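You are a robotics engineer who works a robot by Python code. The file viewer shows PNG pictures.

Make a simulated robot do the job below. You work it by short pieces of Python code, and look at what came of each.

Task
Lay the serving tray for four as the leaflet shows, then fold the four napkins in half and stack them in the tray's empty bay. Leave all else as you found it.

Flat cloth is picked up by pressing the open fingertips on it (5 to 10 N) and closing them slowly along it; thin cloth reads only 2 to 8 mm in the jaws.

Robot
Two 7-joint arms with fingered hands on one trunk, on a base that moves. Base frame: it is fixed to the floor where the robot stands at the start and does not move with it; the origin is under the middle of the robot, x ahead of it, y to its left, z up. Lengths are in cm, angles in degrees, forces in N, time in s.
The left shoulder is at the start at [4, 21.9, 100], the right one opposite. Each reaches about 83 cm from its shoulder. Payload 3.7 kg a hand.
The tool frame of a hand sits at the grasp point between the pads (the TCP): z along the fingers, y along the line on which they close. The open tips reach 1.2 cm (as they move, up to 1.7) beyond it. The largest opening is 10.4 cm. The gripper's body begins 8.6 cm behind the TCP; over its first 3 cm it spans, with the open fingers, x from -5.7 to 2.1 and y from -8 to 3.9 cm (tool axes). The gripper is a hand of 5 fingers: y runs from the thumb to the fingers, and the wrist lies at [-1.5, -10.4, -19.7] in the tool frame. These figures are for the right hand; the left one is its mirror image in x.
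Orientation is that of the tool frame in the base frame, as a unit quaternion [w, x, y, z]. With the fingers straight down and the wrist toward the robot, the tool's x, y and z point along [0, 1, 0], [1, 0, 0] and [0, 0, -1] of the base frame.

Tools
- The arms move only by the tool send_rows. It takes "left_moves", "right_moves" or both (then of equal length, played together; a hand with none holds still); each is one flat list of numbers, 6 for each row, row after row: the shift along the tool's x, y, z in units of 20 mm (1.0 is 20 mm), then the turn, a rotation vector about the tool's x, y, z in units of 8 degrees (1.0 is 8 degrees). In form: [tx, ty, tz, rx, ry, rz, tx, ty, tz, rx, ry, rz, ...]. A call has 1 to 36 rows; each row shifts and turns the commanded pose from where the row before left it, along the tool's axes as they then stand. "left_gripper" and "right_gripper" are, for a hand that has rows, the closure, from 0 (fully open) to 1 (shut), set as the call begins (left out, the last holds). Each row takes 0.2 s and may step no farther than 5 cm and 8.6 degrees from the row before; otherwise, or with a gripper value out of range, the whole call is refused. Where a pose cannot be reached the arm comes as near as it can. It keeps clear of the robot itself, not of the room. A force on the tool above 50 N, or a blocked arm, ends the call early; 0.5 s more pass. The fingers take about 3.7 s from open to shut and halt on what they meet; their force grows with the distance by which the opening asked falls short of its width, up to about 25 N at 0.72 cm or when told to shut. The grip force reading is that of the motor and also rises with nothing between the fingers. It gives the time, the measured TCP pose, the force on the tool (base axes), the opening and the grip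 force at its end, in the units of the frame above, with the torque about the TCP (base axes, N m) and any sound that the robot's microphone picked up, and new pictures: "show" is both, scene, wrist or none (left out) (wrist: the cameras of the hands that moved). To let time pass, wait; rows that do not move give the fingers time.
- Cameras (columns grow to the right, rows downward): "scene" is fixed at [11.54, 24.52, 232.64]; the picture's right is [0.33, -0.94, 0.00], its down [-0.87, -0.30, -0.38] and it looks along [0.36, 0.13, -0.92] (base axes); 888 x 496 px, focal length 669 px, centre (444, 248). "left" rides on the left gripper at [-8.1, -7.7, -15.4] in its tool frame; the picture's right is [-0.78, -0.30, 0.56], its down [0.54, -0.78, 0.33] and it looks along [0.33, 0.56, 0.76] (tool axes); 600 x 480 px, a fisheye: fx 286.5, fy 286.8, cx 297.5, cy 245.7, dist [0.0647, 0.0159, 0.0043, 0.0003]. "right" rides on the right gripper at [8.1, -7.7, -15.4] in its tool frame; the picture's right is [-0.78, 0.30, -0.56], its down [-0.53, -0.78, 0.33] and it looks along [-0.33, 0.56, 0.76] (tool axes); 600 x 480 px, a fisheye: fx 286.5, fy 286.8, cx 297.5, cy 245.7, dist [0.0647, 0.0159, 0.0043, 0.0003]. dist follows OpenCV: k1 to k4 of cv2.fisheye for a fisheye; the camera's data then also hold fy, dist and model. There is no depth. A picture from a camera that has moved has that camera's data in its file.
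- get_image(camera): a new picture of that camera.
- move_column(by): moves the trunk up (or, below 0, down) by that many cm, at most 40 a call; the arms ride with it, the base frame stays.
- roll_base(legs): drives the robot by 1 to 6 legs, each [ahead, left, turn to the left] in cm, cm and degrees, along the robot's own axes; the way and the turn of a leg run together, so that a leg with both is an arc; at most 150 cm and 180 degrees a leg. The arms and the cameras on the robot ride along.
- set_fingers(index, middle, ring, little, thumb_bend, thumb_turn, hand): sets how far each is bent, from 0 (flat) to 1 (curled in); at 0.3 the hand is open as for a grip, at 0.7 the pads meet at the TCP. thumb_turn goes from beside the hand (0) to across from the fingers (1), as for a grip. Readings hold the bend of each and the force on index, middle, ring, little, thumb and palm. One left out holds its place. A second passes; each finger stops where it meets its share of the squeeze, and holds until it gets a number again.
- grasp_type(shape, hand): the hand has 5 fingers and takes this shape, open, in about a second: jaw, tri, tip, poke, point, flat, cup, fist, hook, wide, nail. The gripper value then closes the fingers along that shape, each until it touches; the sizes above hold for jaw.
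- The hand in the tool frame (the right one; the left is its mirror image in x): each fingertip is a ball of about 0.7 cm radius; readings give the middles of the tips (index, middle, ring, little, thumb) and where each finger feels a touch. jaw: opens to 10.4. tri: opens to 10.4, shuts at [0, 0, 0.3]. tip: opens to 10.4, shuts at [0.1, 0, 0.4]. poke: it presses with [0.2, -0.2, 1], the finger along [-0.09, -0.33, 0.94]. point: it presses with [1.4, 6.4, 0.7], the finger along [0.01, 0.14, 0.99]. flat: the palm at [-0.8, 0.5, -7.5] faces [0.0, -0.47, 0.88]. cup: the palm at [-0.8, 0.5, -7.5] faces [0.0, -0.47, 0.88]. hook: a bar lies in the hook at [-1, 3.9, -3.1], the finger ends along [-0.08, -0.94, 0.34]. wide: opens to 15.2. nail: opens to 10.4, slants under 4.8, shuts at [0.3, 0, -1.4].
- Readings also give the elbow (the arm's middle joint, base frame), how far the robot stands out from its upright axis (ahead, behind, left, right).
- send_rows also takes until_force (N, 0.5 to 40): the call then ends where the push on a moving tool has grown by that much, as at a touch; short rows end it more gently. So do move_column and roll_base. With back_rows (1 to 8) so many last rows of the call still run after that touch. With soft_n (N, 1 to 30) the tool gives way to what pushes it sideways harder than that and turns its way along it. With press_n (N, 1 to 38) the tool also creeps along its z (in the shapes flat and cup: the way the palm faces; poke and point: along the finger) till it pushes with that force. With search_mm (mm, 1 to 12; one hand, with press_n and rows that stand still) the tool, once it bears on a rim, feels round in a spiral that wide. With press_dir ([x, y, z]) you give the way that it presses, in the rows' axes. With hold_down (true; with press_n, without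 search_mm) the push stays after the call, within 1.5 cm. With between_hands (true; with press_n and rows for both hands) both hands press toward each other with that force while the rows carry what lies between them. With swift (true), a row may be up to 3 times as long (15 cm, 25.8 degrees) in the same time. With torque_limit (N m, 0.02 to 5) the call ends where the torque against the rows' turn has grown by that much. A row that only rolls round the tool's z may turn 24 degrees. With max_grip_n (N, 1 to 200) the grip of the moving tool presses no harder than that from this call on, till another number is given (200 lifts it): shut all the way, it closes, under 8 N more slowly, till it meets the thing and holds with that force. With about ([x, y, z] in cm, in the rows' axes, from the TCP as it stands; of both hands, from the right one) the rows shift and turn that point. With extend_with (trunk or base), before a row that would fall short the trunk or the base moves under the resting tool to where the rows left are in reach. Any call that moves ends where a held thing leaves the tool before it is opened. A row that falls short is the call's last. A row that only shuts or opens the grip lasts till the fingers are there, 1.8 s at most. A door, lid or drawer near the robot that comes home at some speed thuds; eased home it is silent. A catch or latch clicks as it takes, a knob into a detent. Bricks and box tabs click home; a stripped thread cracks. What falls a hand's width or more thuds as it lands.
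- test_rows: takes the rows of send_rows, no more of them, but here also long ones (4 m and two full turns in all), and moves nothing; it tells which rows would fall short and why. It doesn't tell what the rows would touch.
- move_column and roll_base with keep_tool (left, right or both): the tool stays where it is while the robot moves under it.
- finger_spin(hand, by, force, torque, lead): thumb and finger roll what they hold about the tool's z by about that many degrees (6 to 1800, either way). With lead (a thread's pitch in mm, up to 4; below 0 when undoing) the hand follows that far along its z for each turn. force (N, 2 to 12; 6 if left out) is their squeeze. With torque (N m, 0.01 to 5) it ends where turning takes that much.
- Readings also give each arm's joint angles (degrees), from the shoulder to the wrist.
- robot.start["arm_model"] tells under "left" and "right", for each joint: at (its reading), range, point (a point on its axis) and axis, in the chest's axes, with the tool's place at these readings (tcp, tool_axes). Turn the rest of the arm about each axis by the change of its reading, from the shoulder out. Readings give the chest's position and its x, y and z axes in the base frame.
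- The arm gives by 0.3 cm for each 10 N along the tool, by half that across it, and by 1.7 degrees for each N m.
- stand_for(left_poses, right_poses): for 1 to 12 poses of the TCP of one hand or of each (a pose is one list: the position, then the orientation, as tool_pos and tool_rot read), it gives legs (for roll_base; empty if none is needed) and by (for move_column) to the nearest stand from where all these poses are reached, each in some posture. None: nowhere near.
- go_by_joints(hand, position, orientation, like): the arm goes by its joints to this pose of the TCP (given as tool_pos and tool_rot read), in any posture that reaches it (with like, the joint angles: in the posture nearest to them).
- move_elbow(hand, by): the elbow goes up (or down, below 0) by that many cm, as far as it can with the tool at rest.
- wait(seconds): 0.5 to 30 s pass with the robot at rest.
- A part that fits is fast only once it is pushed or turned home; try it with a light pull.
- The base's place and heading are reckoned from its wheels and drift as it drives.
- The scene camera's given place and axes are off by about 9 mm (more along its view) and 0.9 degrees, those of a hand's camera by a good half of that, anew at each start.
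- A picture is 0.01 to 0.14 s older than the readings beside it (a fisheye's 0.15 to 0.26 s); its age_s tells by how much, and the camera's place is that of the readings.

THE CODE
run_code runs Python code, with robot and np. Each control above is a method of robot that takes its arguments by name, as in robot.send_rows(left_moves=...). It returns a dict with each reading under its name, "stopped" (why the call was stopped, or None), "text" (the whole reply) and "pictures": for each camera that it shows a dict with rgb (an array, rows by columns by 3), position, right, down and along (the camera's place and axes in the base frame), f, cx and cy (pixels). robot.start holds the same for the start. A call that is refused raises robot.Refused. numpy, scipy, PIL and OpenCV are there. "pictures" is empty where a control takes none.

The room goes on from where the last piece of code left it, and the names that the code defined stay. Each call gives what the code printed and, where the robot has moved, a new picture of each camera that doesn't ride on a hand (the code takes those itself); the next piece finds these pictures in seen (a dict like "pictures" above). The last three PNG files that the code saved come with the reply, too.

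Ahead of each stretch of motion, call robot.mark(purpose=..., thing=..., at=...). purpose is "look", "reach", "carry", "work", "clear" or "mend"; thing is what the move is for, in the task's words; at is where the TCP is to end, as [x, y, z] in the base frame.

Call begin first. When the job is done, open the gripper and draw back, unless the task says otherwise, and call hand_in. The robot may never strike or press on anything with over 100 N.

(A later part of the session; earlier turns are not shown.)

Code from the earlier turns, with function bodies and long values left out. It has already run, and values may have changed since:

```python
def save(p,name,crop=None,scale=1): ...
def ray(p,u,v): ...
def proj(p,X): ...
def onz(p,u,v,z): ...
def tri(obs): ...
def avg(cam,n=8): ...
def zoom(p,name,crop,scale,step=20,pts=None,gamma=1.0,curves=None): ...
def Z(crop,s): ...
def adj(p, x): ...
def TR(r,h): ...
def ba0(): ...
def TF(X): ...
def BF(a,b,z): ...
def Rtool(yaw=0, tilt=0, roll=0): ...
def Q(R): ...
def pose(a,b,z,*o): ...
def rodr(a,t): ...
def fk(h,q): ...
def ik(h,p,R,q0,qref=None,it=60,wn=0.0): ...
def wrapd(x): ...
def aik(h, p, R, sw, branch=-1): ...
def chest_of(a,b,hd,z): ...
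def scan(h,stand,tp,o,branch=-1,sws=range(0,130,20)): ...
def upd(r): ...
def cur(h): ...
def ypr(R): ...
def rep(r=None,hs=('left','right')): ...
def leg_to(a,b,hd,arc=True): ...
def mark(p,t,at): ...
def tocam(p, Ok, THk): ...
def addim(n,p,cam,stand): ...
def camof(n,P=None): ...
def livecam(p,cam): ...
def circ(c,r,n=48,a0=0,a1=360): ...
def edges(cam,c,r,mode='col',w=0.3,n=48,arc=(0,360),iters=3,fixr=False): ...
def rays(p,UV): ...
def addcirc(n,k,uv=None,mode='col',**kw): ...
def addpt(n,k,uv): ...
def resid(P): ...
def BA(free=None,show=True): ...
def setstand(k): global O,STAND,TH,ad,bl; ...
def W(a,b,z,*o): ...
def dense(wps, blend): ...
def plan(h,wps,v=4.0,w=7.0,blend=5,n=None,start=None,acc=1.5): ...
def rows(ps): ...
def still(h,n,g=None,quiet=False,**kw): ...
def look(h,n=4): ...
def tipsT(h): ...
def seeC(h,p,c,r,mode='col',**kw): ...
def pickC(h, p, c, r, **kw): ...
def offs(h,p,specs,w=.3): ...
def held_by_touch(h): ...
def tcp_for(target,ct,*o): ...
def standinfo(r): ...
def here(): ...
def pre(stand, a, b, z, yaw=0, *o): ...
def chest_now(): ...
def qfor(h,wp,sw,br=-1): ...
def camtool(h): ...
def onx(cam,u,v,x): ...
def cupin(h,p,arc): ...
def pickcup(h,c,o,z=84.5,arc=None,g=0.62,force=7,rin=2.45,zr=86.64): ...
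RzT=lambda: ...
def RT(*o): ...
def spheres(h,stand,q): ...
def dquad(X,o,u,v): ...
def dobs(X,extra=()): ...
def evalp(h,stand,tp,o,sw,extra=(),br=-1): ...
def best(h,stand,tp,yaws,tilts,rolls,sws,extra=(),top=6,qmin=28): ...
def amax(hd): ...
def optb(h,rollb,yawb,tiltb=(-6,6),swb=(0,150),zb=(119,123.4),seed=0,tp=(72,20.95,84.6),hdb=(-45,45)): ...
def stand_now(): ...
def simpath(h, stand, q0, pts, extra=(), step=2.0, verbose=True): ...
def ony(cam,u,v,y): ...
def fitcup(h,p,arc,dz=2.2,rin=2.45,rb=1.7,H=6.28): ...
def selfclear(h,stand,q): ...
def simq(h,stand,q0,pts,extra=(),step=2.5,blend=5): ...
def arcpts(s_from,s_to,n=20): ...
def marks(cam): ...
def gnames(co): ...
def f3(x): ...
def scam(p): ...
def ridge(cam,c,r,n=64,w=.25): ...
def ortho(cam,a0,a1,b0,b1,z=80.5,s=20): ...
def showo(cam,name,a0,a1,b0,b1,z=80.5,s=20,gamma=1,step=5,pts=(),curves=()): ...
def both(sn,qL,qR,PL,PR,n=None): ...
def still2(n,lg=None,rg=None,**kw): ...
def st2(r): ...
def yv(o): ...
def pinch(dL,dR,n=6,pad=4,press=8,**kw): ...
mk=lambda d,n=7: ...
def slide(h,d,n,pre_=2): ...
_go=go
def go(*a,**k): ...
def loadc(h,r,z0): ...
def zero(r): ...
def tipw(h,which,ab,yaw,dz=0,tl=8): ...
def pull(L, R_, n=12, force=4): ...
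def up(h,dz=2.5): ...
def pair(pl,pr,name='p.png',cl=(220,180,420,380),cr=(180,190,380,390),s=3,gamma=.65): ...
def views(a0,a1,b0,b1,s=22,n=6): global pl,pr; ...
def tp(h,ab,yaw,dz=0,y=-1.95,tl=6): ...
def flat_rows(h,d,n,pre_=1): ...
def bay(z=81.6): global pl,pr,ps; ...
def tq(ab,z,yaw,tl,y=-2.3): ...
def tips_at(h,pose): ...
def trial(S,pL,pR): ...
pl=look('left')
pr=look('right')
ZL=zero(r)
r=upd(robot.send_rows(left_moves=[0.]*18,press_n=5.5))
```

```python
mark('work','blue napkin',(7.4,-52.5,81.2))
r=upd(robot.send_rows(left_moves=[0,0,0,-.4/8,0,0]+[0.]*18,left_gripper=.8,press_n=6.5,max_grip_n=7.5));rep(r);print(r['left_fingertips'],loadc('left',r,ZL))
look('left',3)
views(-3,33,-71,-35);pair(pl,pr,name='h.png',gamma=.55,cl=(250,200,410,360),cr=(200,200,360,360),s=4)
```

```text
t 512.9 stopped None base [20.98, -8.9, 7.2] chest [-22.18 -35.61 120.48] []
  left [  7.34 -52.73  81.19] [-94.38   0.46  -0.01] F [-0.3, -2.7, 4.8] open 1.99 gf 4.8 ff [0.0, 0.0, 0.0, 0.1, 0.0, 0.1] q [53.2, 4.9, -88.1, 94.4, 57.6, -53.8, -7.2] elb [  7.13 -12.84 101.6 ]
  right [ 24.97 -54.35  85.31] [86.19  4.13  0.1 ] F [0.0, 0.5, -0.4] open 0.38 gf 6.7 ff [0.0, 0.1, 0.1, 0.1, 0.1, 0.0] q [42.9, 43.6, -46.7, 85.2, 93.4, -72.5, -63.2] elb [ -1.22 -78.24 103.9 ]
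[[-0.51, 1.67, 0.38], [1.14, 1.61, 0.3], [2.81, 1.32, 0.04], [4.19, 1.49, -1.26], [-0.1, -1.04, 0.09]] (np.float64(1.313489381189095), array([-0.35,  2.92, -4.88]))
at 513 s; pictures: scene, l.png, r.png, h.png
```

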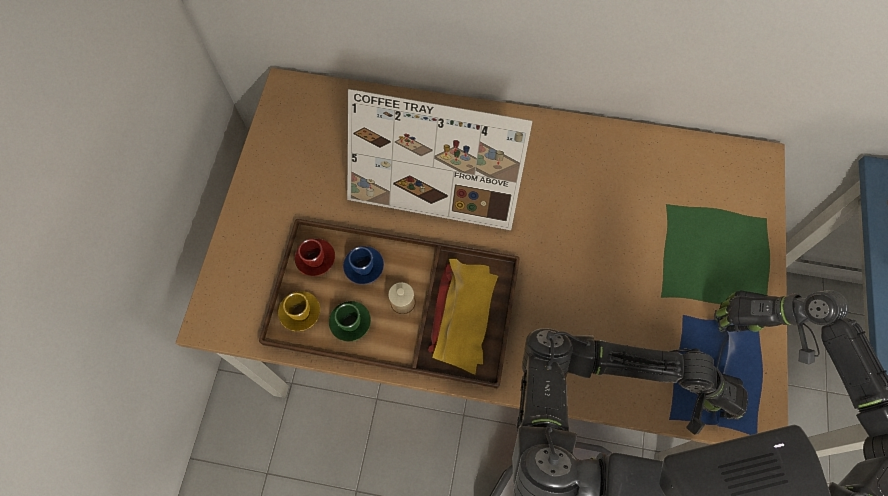

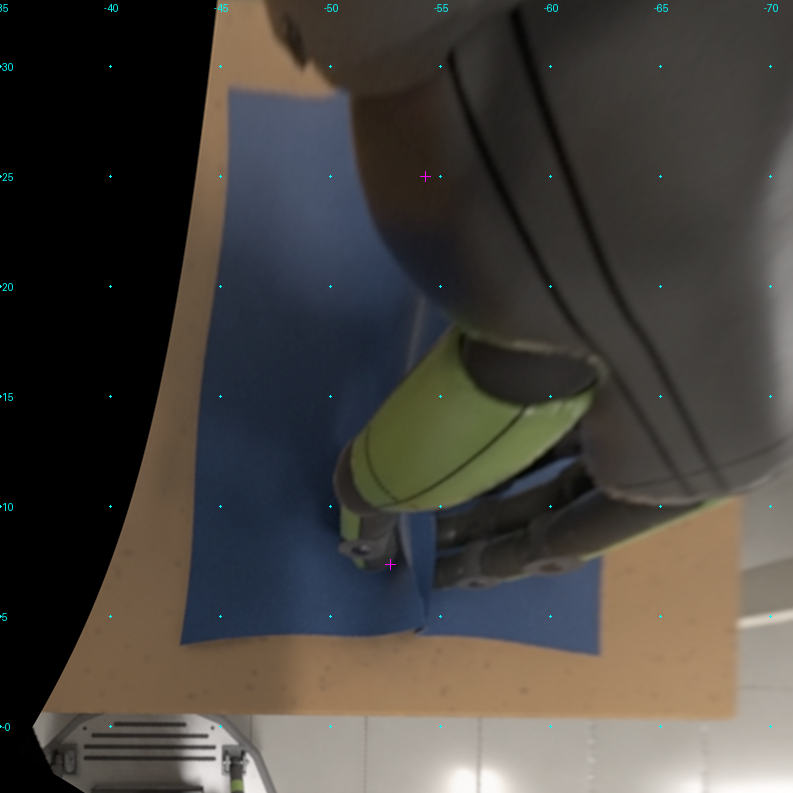

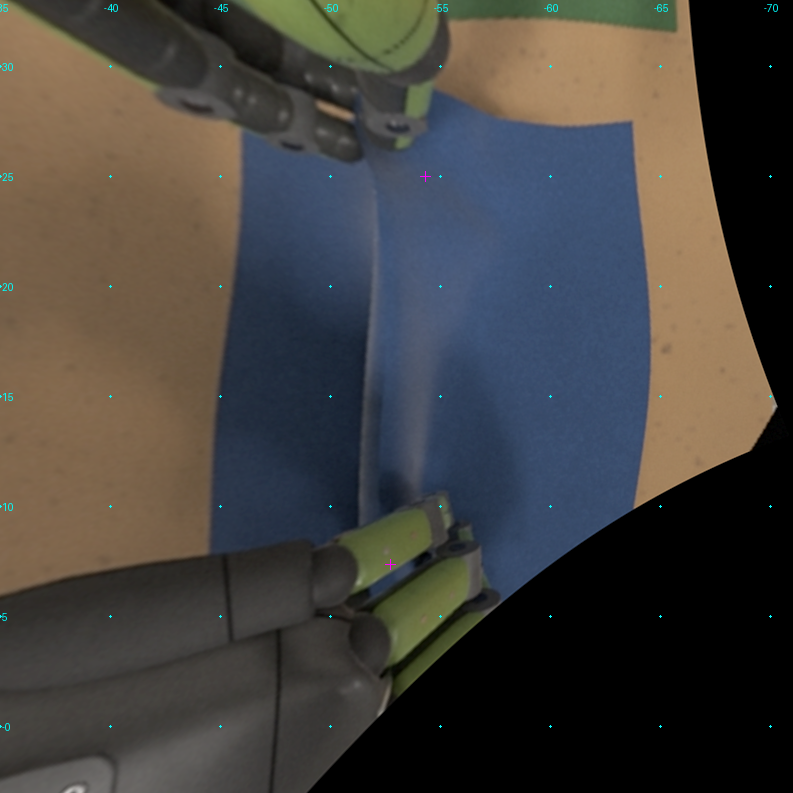

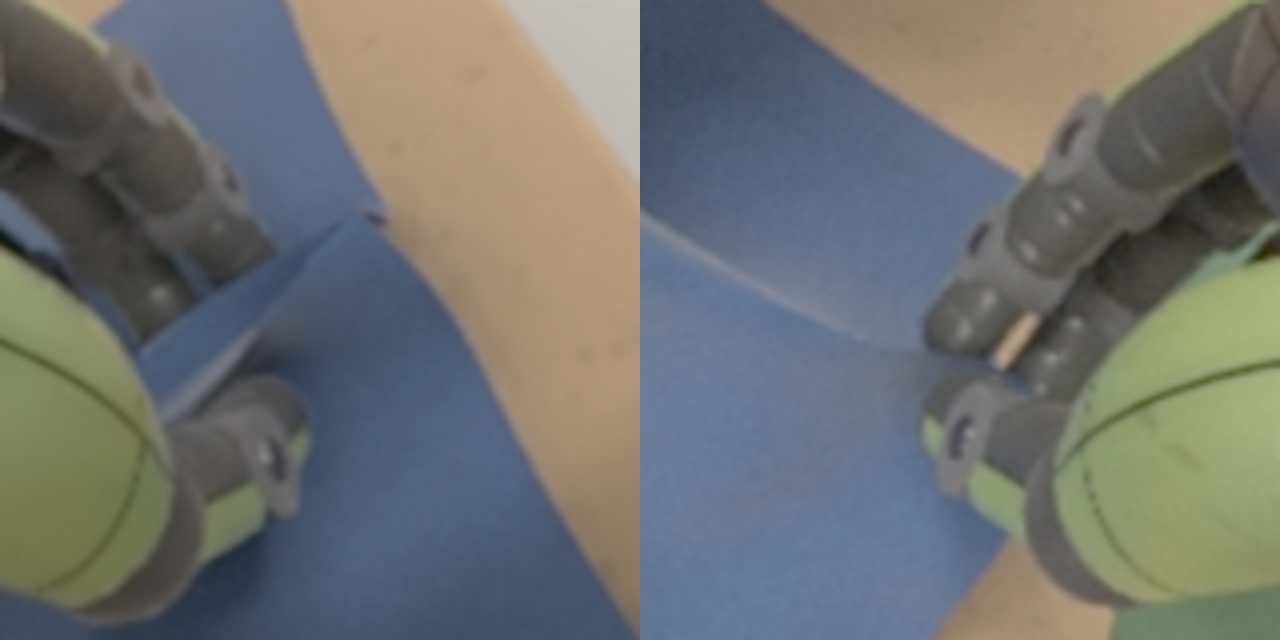

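```python
print(cur('left'),cur('right'))
import inspect
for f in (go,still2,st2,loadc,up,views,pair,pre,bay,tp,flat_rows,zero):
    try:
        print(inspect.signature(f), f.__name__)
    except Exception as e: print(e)
views(-3,33,-71,-35)
```

```text
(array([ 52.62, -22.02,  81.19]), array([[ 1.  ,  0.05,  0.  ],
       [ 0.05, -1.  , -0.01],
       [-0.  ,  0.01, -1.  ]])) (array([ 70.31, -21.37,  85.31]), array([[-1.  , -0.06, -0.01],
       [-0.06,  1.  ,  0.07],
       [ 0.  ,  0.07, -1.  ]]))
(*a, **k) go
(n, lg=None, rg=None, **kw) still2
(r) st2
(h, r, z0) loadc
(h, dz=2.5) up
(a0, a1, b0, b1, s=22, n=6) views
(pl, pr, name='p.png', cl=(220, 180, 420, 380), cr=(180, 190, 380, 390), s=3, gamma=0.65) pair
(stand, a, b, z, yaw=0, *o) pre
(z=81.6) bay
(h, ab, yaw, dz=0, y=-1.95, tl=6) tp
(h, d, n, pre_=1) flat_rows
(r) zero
at 513 s; pictures: l.png, r.png, h.png
```

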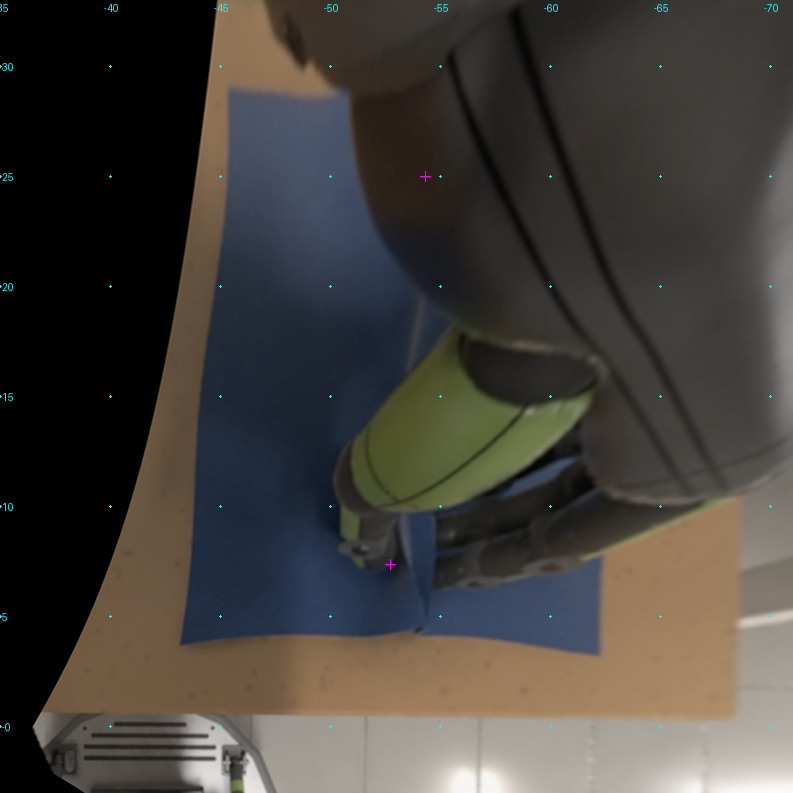

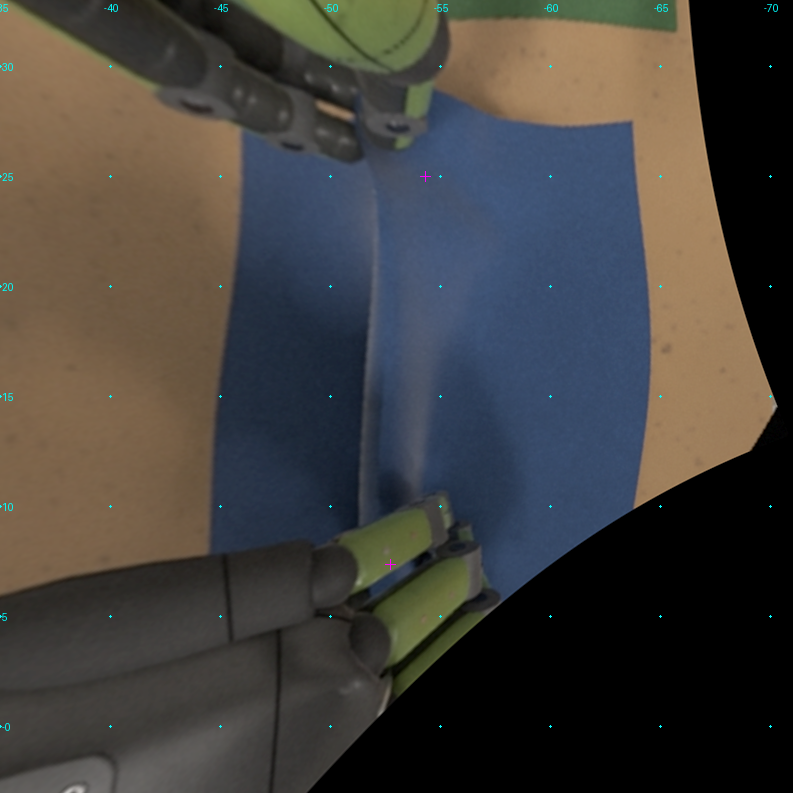

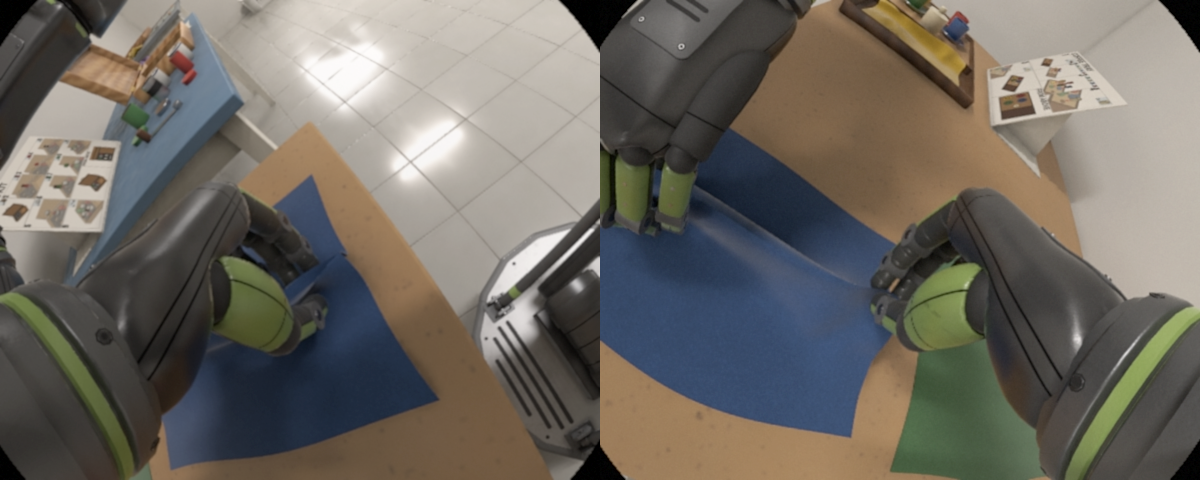

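```python
mark('reach','blue napkin',(7.34,-52.73,81.2))
r=robot.send_rows(left_moves=[0]*18,left_gripper=1,press_n=4,max_grip_n=7.5)
upd(r); print(r['stopped']); st2(r); print(loadc('left',r,ZL))
views(-3,33,-71,-35)
pair(pl,pr,'p.png')
```

```text
None
left None [-0.05, -0.01, 0.0] [[-0.64, 0.85, 0.17], [1.14, 1.28, 0.32], [2.83, 0.91, 0.03], [4.28, 0.94, -1.2], [-0.08, -0.7, 0.14]] [0.35, -1.88, 3.52]
right None [-0.03, 0.04, 0.04] [[0.62, 0.86, 0.32], [-1.04, 0.74, 0.4], [-2.85, 0.33, 0.09], [-4.3, 0.57, -1.18], [0.08, -0.55, 0.17]] [0.01, 0.54, -0.49]
(np.float64(0.7986936744318759), array([ 0.71,  1.95, -3.69]))
at 514 s; pictures: scene, r.png, h.png, p.png
```

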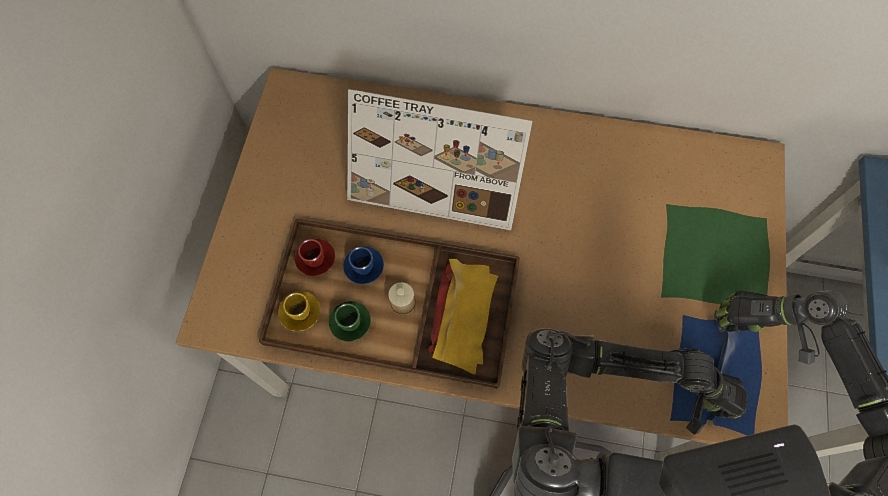

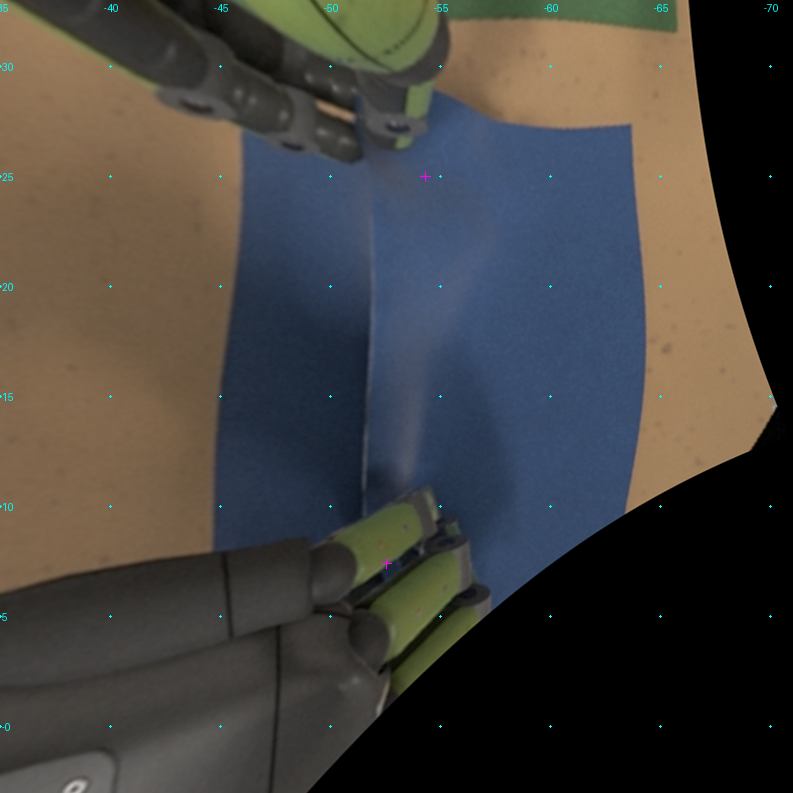

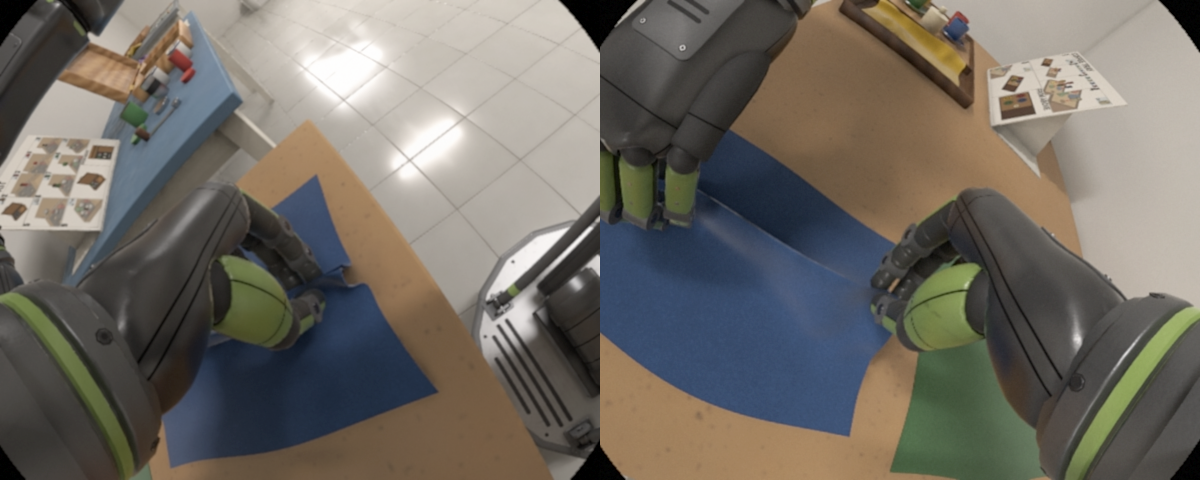

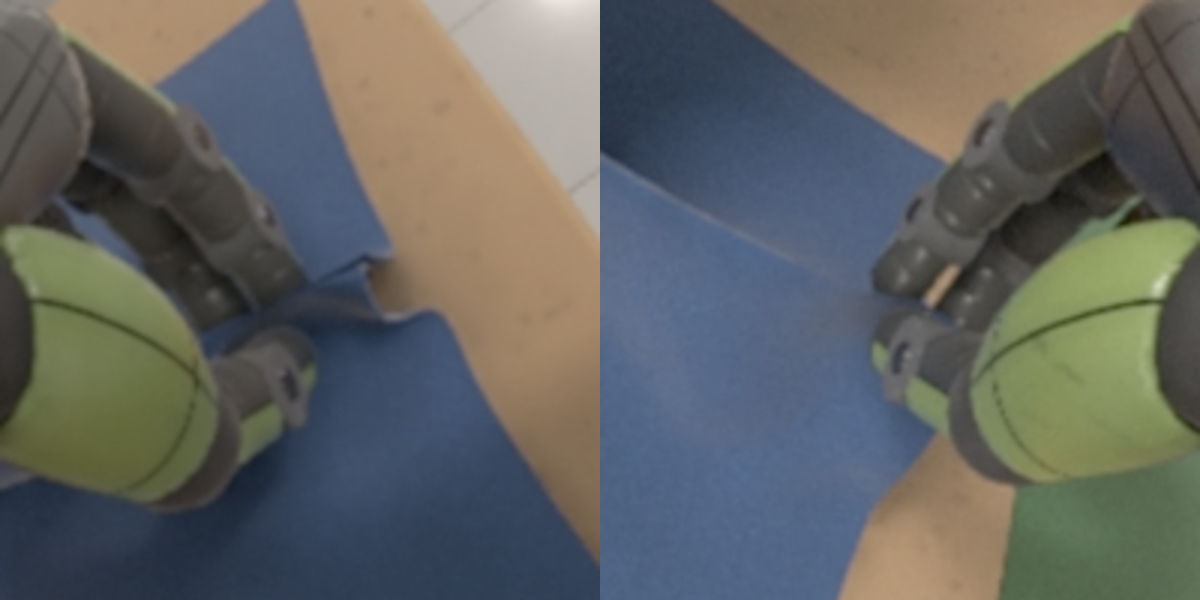

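```python
print(r['text'][:1500])
import inspect
print(TF(cur('left')[0]) if True else '')
```

```text
time: 514.1
left_tool_pos: [52.65, -21.86, 81.11]
left_tool_rot: [0.002, 1.0, 0.026, 0.001]
left_wrist_force: [0.7, -1.7, 3.6]
left_mean force: [0.35, -1.88, 3.52]
left_torque: [-0.05, -0.01, 0.0]
left_opening: 1.26
left_grasp_force: 7.2
left_shape: jaw
left_bend: [0.7, 0.67, 0.69, 0.7, 0.66, 1.0]
left_finger forces: [0.0, 0.0, 0.0, 0.0, 0.1, 0.0]
left_fingertips: [[-0.64, 0.85, 0.17], [1.14, 1.28, 0.32], [2.83, 0.91, 0.03], [4.28, 0.94, -1.2], [-0.08, -0.7, 0.14]]
left_joint angles: [53.2, 4.9, -88.2, 94.4, 57.4, -54.1, -7.1]
left_elbow: [47.3, 17.52, 101.6]
right_tool_pos: [70.31, -21.38, 85.3]
right_tool_rot: [-0.002, -0.031, 0.999, 0.036]
right_wrist_force: [0.0, 0.5, -0.5]
right_mean force: [0.01, 0.54, -0.49]
right_torque: [-0.03, 0.04, 0.04]
right_opening: 0.38
right_grasp_force: 6.9
right_shape: jaw
right_bend: [0.69, 0.69, 0.71, 0.71, 0.72, 1.0]
right_finger forces: [0.0, 0.0, 0.0, 0.0, 0.0, 0.0]
right_fingertips: [[0.62, 0.86, 0.32], [-1.04, 0.74, 0.4], [-2.85, 0.33, 0.09], [-4.3, 0.57, -1.18], [0.08, -0.55, 0.17]]
right_joint angles: [42.9, 43.7, -46.7, 85.2, 93.4, -72.5, -63.2]
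right_elbow: [47.4, -48.41, 103.9]
left joints allow a turn about the tool's z of: [80.0, -80.0]
trunk travel left (down, up): [-44.2, 2.9]
robot x, y, heading: [20.98, -8.89, 7.2]
stands out: [54.0, 31.0, 28.0, 51.0]
chest position: [21.16, -8.82, 120.49]
chest axes: [[0.992, 0.126, -0.0021], [-0.126, 0.992, 0.0018], [0.0023, -0.0016, 1.0]]
[  7.39 -52.58  81.11]
at 514 s; pictures: none, as the robot has not moved
```

```python
mark('work','fold the blue napkin',(7.4,-52.8,85))
r=_go(left=[W(7.4,-52.6,82.6,-94.4,1,0),W(7.4,-52.9,85.0,-93,2,0)],v=0.5,acc=0.25,blend=1,max_grip_n=6.5)
print(r['stopped']); st2(r); print(r['left_opening'],r['right_opening'])
views(-3,33,-71,-35)
pair(pl,pr,'p.png')
```

```text
t 516.5 stopped None base [20.98, -8.9, 7.2] chest [-22.15 -35.57 120.48] []
  left [  7.34 -52.85  84.8 ] [-92.77   1.94  -0.19] F [0.0, 0.0, -0.1] open 0.98 gf 6.3 ff [0.0, 0.1, 0.0, 0.1, 0.1, 0.0] q [55.0, 5.7, -85.4, 99.2, 57.4, -56.7, -2.8] elb [  7.79 -12.44 102.5 ]
None
left None [0.03, 0.0, 0.01] [[-0.57, 0.74, 0.32], [1.08, 0.91, 0.32], [2.83, 0.55, 0.01], [4.26, 0.69, -1.13], [-0.07, -0.64, 0.14]] None
right None [-0.02, 0.04, 0.04] [[0.62, 0.86, 0.32], [-1.04, 0.74, 0.4], [-2.85, 0.33, 0.09], [-4.3, 0.57, -1.18], [0.08, -0.55, 0.17]] None
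0.98 0.38
at 516 s; pictures: scene, r.png, h.png, p.png
```

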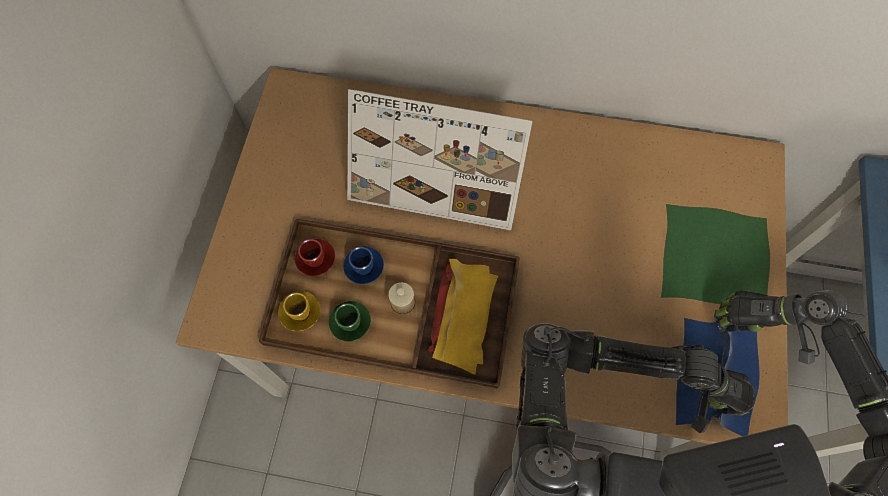

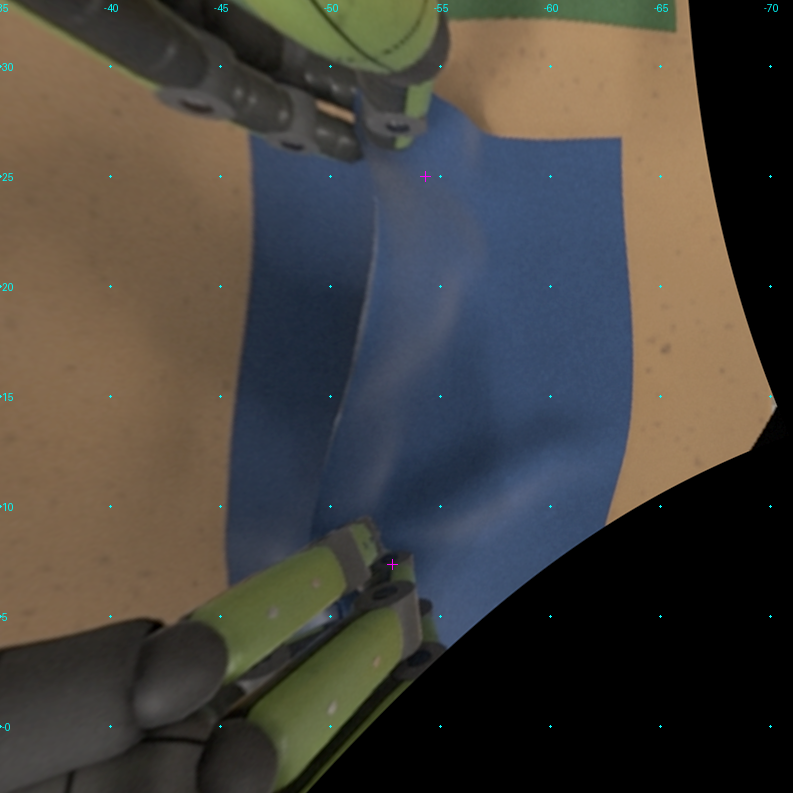

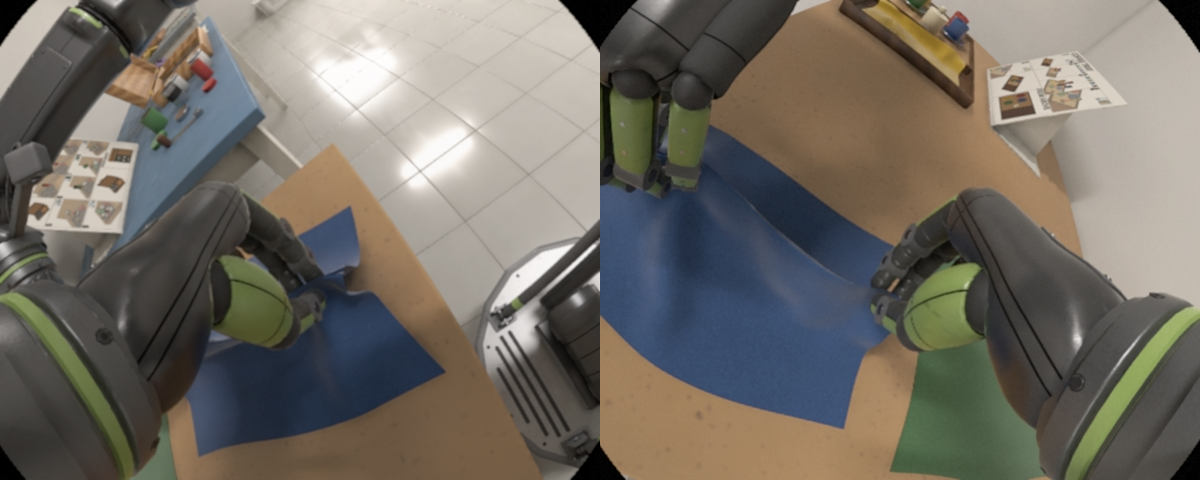

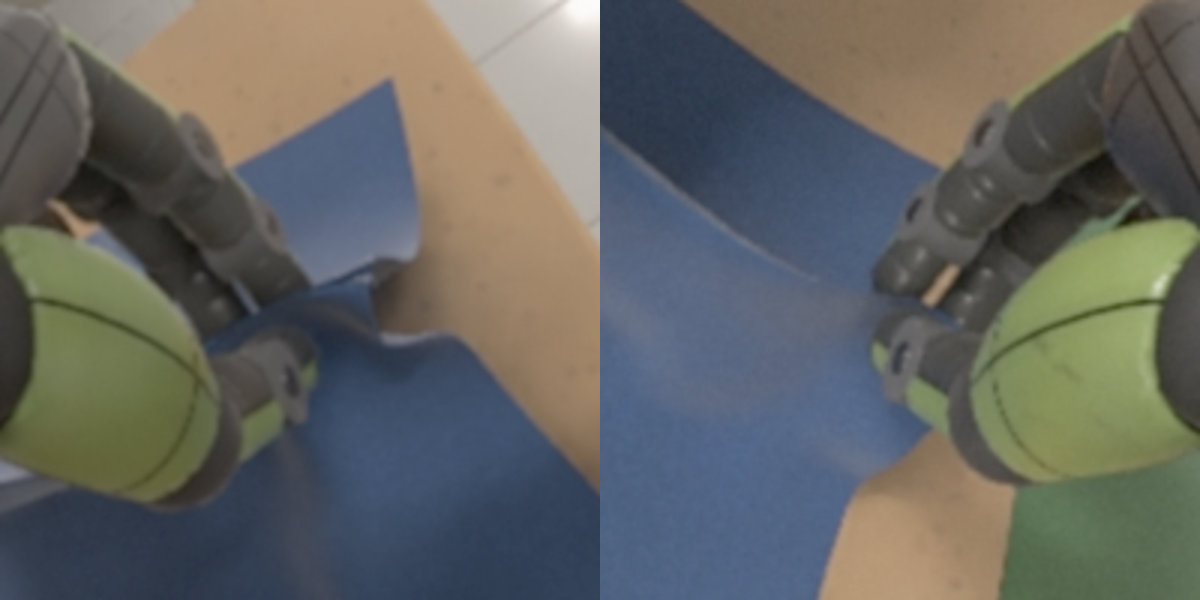

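```python
mark('work','fold the blue napkin',(7.4,-53,89))
r=_go(left=[W(7.4,-53.2,89.0,-92,1,0)],right=[W(24.9,-54.0,89.0,88,2,0)],v=0.6,acc=0.2,blend=1,max_grip_n=6.5)
print(r['stopped']); st2(r); print(r['left_opening'],r['right_opening'])
views(-3,33,-71,-35)
pair(pl,pr,'p.png')
```

```text
t 518.8 stopped None base [20.98, -8.89, 7.2] chest [-22.13 -35.6  120.48] []
  left [  7.43 -53.19  89.04] [-92.2    0.81   0.08] F [-0.1, 0.2, -0.3] open 0.98 gf 6.7 ff [0.0, 0.0, 0.1, 0.0, 0.0, 0.0] q [59.1, 4.0, -82.6, 102.0, 59.5, -62.5, 1.2] elb [  9.1  -13.3  104.49]
  right [ 24.95 -53.98  89.09] [87.8   2.17 -0.21] F [0.2, 0.6, -0.5] open 0.38 gf 6.3 ff [0.0, 0.1, 0.1, 0.0, 0.0, 0.0] q [47.0, 44.2, -46.6, 88.8, 92.9, -76.8, -58.7] elb [ -0.25 -78.45 105.3 ]
None
left None [-0.01, 0.01, 0.0] [[-0.57, 0.74, 0.32], [1.07, 1.01, 0.3], [2.83, 0.55, 0.01], [4.26, 0.69, -1.13], [-0.07, -0.64, 0.14]] None
right None [-0.06, 0.03, 0.04] [[0.62, 0.86, 0.32], [-1.04, 0.74, 0.4], [-2.85, 0.33, 0.09], [-4.3, 0.57, -1.18], [0.08, -0.55, 0.17]] None
0.98 0.38
at 519 s; pictures: scene, r.png, h.png, p.png
```

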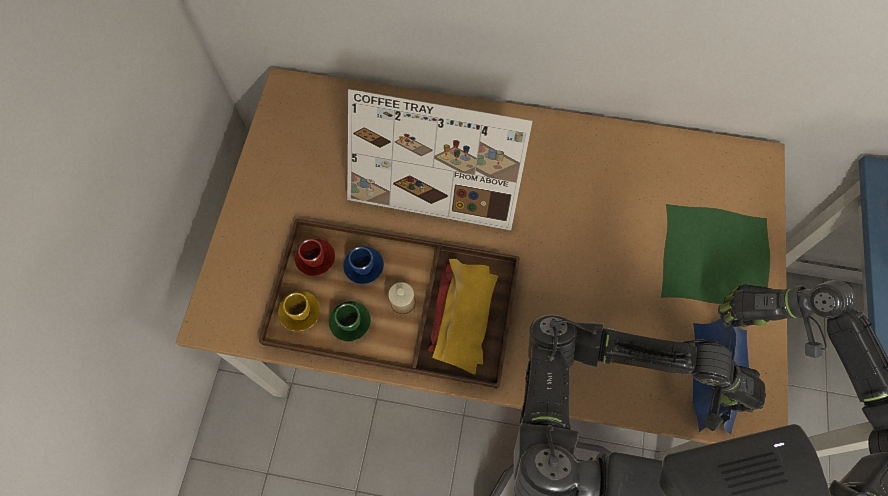

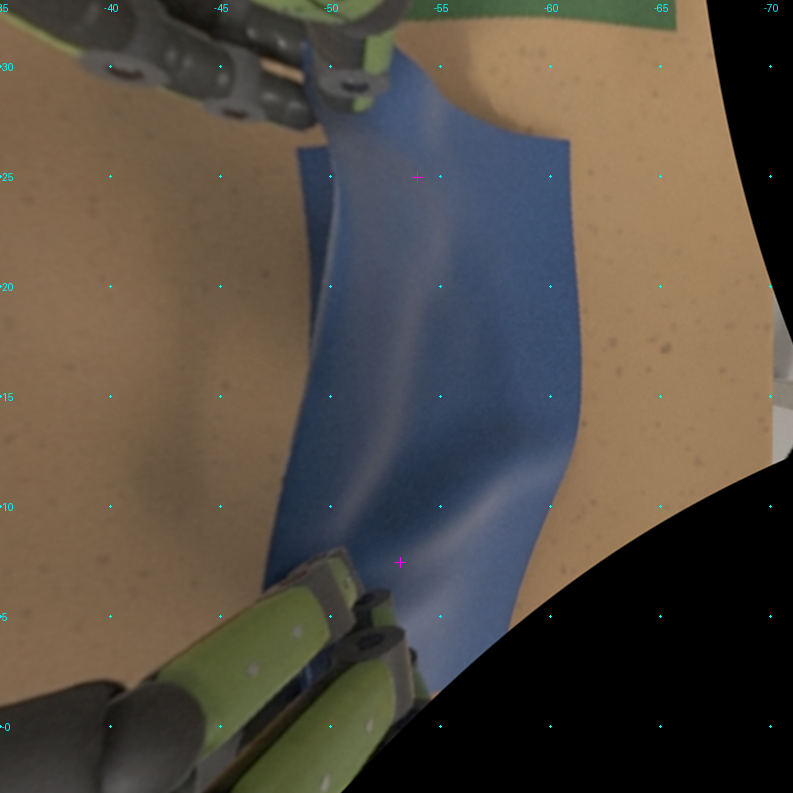

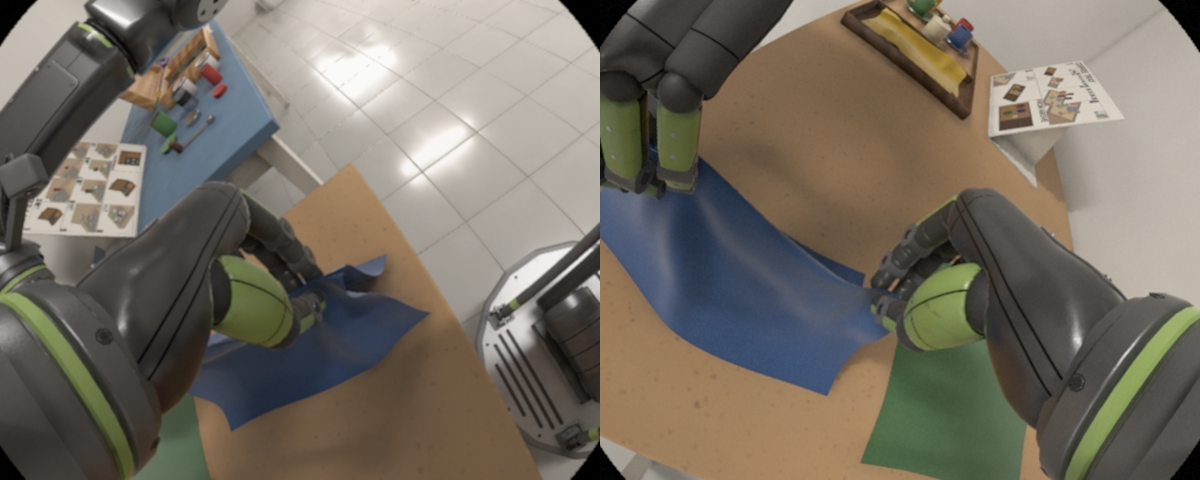

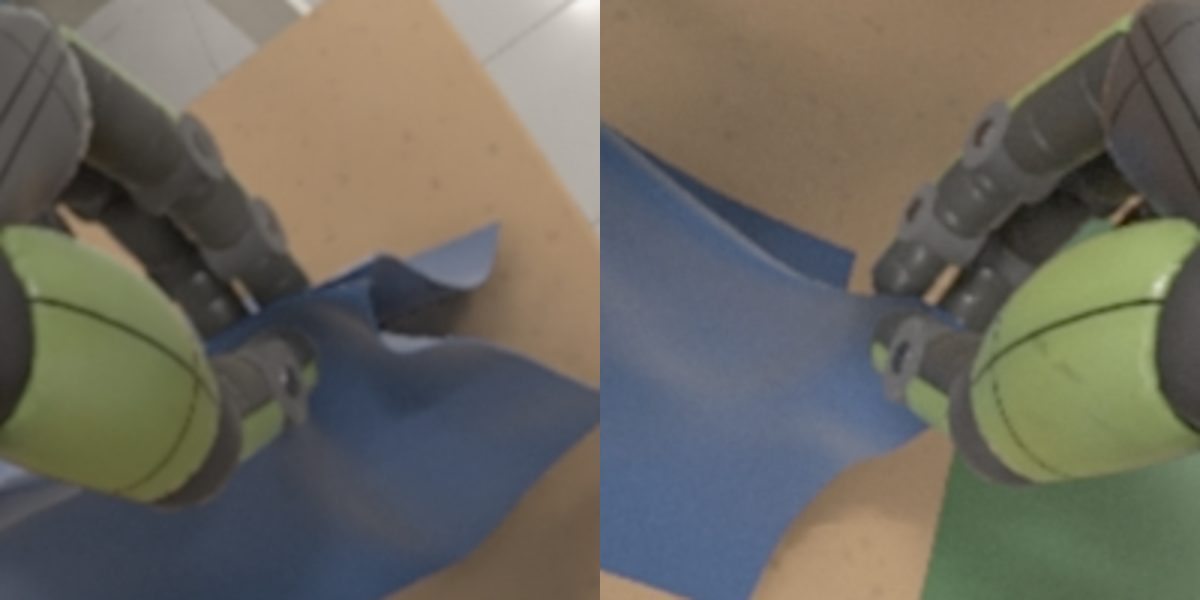

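```python
S=(-21.5,0,0)
pL=pre(S,9.9,-17,93.5,-90,0,0); pR=pre(S,27.6,-17.7,94,90,0,0)
print(TF(pL[0]),TF(pR[0]))
mark('carry','blue napkin',tuple(TF(pL[0])))
r=_go(left=[pL],right=[pR],v=0.8,acc=0.25,blend=1,max_grip_n=6.5)
print(r['stopped']); st2(r); print(r['left_opening'],r['right_opening'])
views(-3,33,-71,-35)
pair(pl,pr,'p.png')
```

```text
[-31.96 -16.39   8.99] [-12.14  -1.1   26.69]
Traceback (most recent call last):
  File "code15", line 39, in <genexpr>
    n=n or max(len(plan(h,x,v,w,blend,acc=acc))-1 for h,x in H.items())
                   ~~~~^^^^^^^^^^^^^^^^^^^^^^^
  File "code15", line 23, in plan
    D=dense([start or cur(h)]+list(wps),blend)
  File "code15", line 20, in dense
    else: out+=[mix(prev,wps[i],t) for t in np.linspace(0,1,21)[1:]]
                ~~~^^^^^^^^^^^^^^^
  File "code15", line 11, in mix
    def mix(A,B,t): return (A[0]+(B[0]-A[0])*t, A[1]@Rot.from_rotvec(t*Rot.from_matrix(A[1].T@B[1]).as_rotvec()).as_matrix())
                                                                                       ~~~~~~^~~~~
ValueError: matmul: Input operand 1 does not have enough dimensions (has 0, gufunc core with signature (n?,k),(k,m?)->(n?,m?) requires 1)
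at 519 s; pictures: none, as the robot has not moved
```

```python
mark('carry','blue napkin',pL[:3])
r=_go(left=[W(*pL)],right=[W(*pR)],v=0.8,acc=0.25,blend=1,max_grip_n=6.5)
print(r['stopped']); st2(r); print(r['left_opening'],r['right_opening'])
views(-3,33,-71,-35)
pair(pl,pr,'p.png')
```

```text
t 521.1 stopped None base [20.98, -8.89, 7.2] chest [-22.12 -35.59 120.48] []
  left [  9.   -52.73  93.47] [-90.37  -0.     0.  ] F [0.4, 0.0, -0.1] open 0.98 gf 7.0 ff [0.0, 0.0, 0.0, 0.1, 0.0, 0.0] q [63.8, 3.7, -78.4, 103.1, 63.6, -67.3, 3.6] elb [ 10.37 -13.47 106.88]
  right [ 26.72 -53.49  93.93] [89.86  0.01  0.11] F [0.1, 0.7, -0.4] open 0.38 gf 6.6 ff [0.0, 0.0, 0.1, 0.1, 0.0, 0.0] q [54.9, 41.1, -47.0, 86.2, 93.2, -84.1, -56.0] elb [  2.68 -77.12 107.41]
None
left None [0.04, 0.05, -0.02] [[-0.57, 0.74, 0.32], [1.07, 1.01, 0.3], [2.83, 0.55, 0.01], [4.26, 0.69, -1.13], [-0.07, -0.64, 0.14]] None
right None [-0.07, 0.03, 0.06] [[0.62, 0.86, 0.32], [-1.04, 0.74, 0.4], [-2.85, 0.33, 0.09], [-4.3, 0.57, -1.18], [0.08, -0.55, 0.17]] None
0.98 0.38
at 522 s; pictures: scene, r.png, h.png, p.png
```

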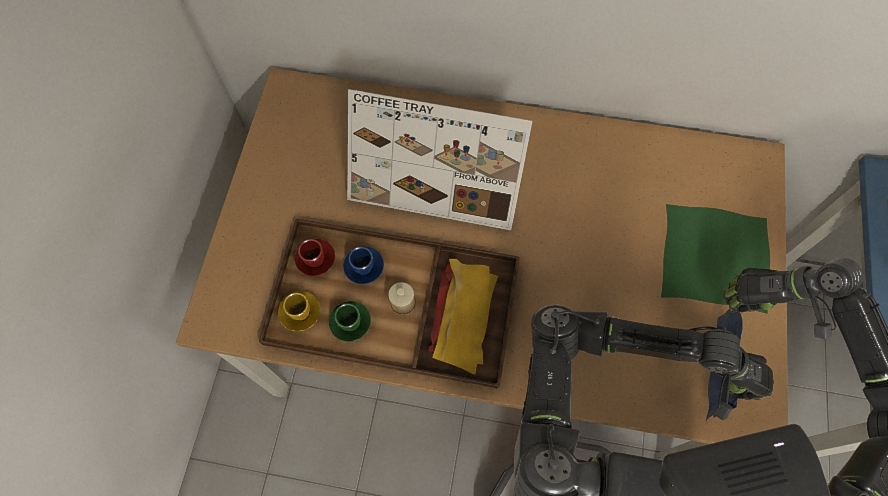

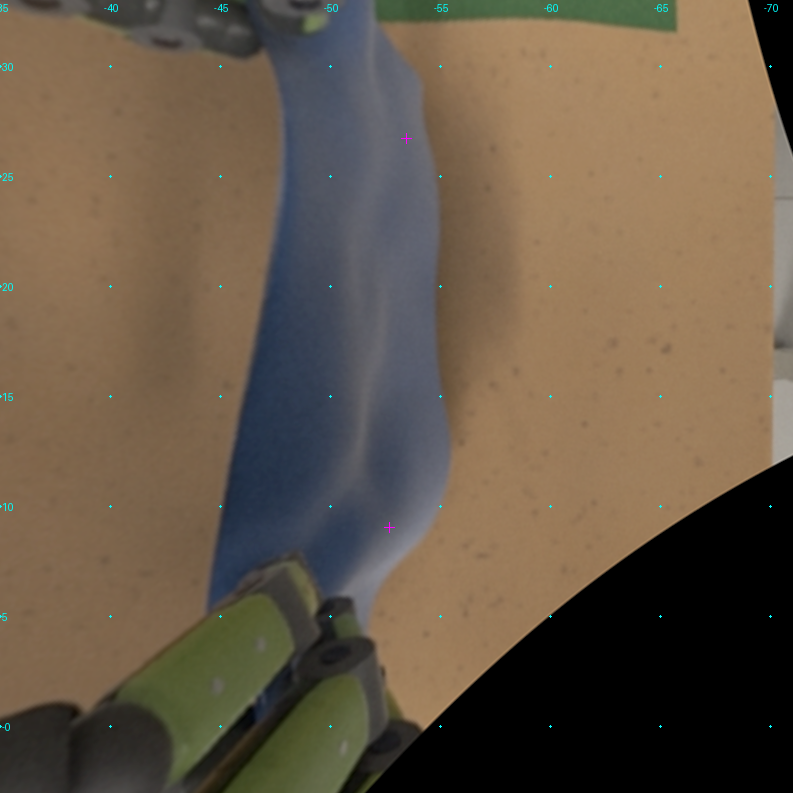

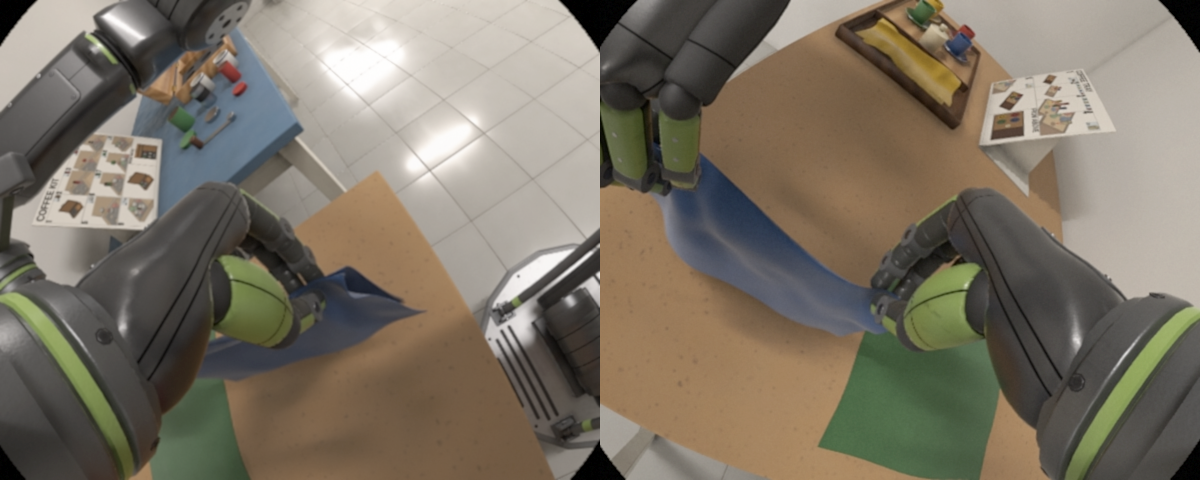

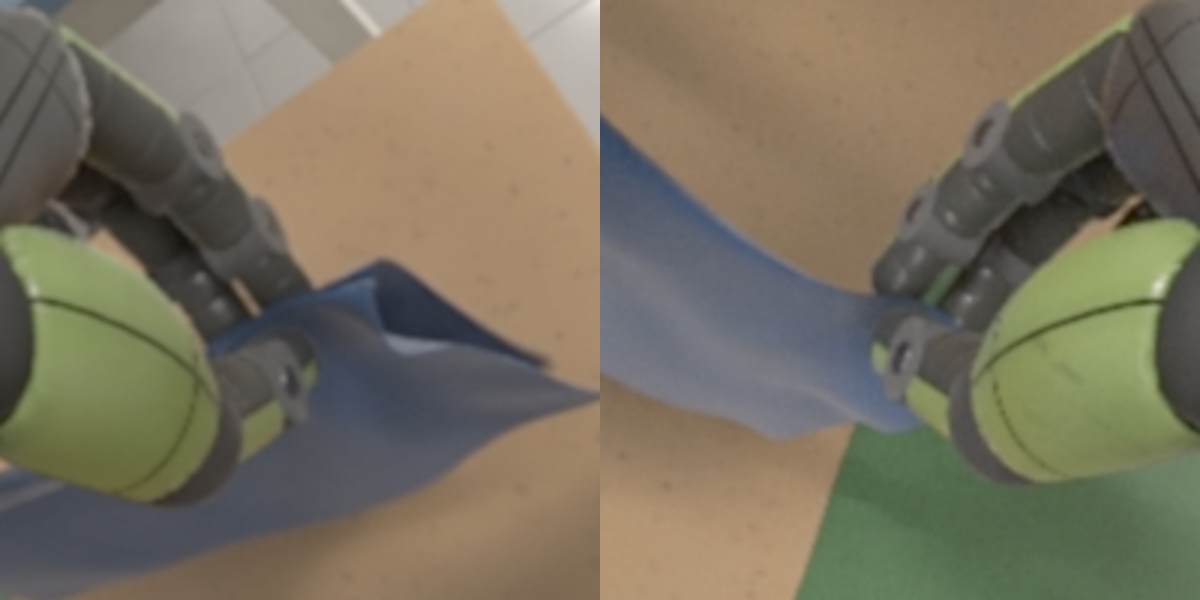

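```python
mark('carry','blue napkin',(9.9,-17,93.5))
lg_=leg_to(*S);print(lg_)
r=upd(robot.roll_base(legs=[lg_]));rep(r)
print(r['stopped'],r['left_opening'],r['right_opening'])
bay(82.5)
```

```text
[0.8090963743564417, 35.657519771677585, 0.16105029469767373]
t 524.9 stopped None base [16.66, 26.22, 7.1] chest [-21.29  -0.52 120.47] []
  left [  9.78 -17.68  93.47] [-89.79   0.24   0.1 ] F [0.2, 0.0, -0.2] open 0.98 gf 6.8 ff [0.1, 0.0, 0.1, 0.0, 0.1, 0.0] q [63.7, 3.7, -78.5, 103.4, 62.9, -67.3, 4.3] elb [ 11.07  21.6  106.8 ]
  right [ 27.51 -18.42  94.04] [89.98  0.01  0.11] F [0.2, 0.6, -0.3] open 0.38 gf 6.5 ff [0.0, 0.0, 0.0, 0.0, 0.1, 0.1] q [55.0, 41.2, -46.9, 86.3, 93.3, -84.2, -56.0] elb [  3.46 -42.13 107.39]
None 0.98 0.38
at 526 s; pictures: scene, h.png, r.png, s.png
```

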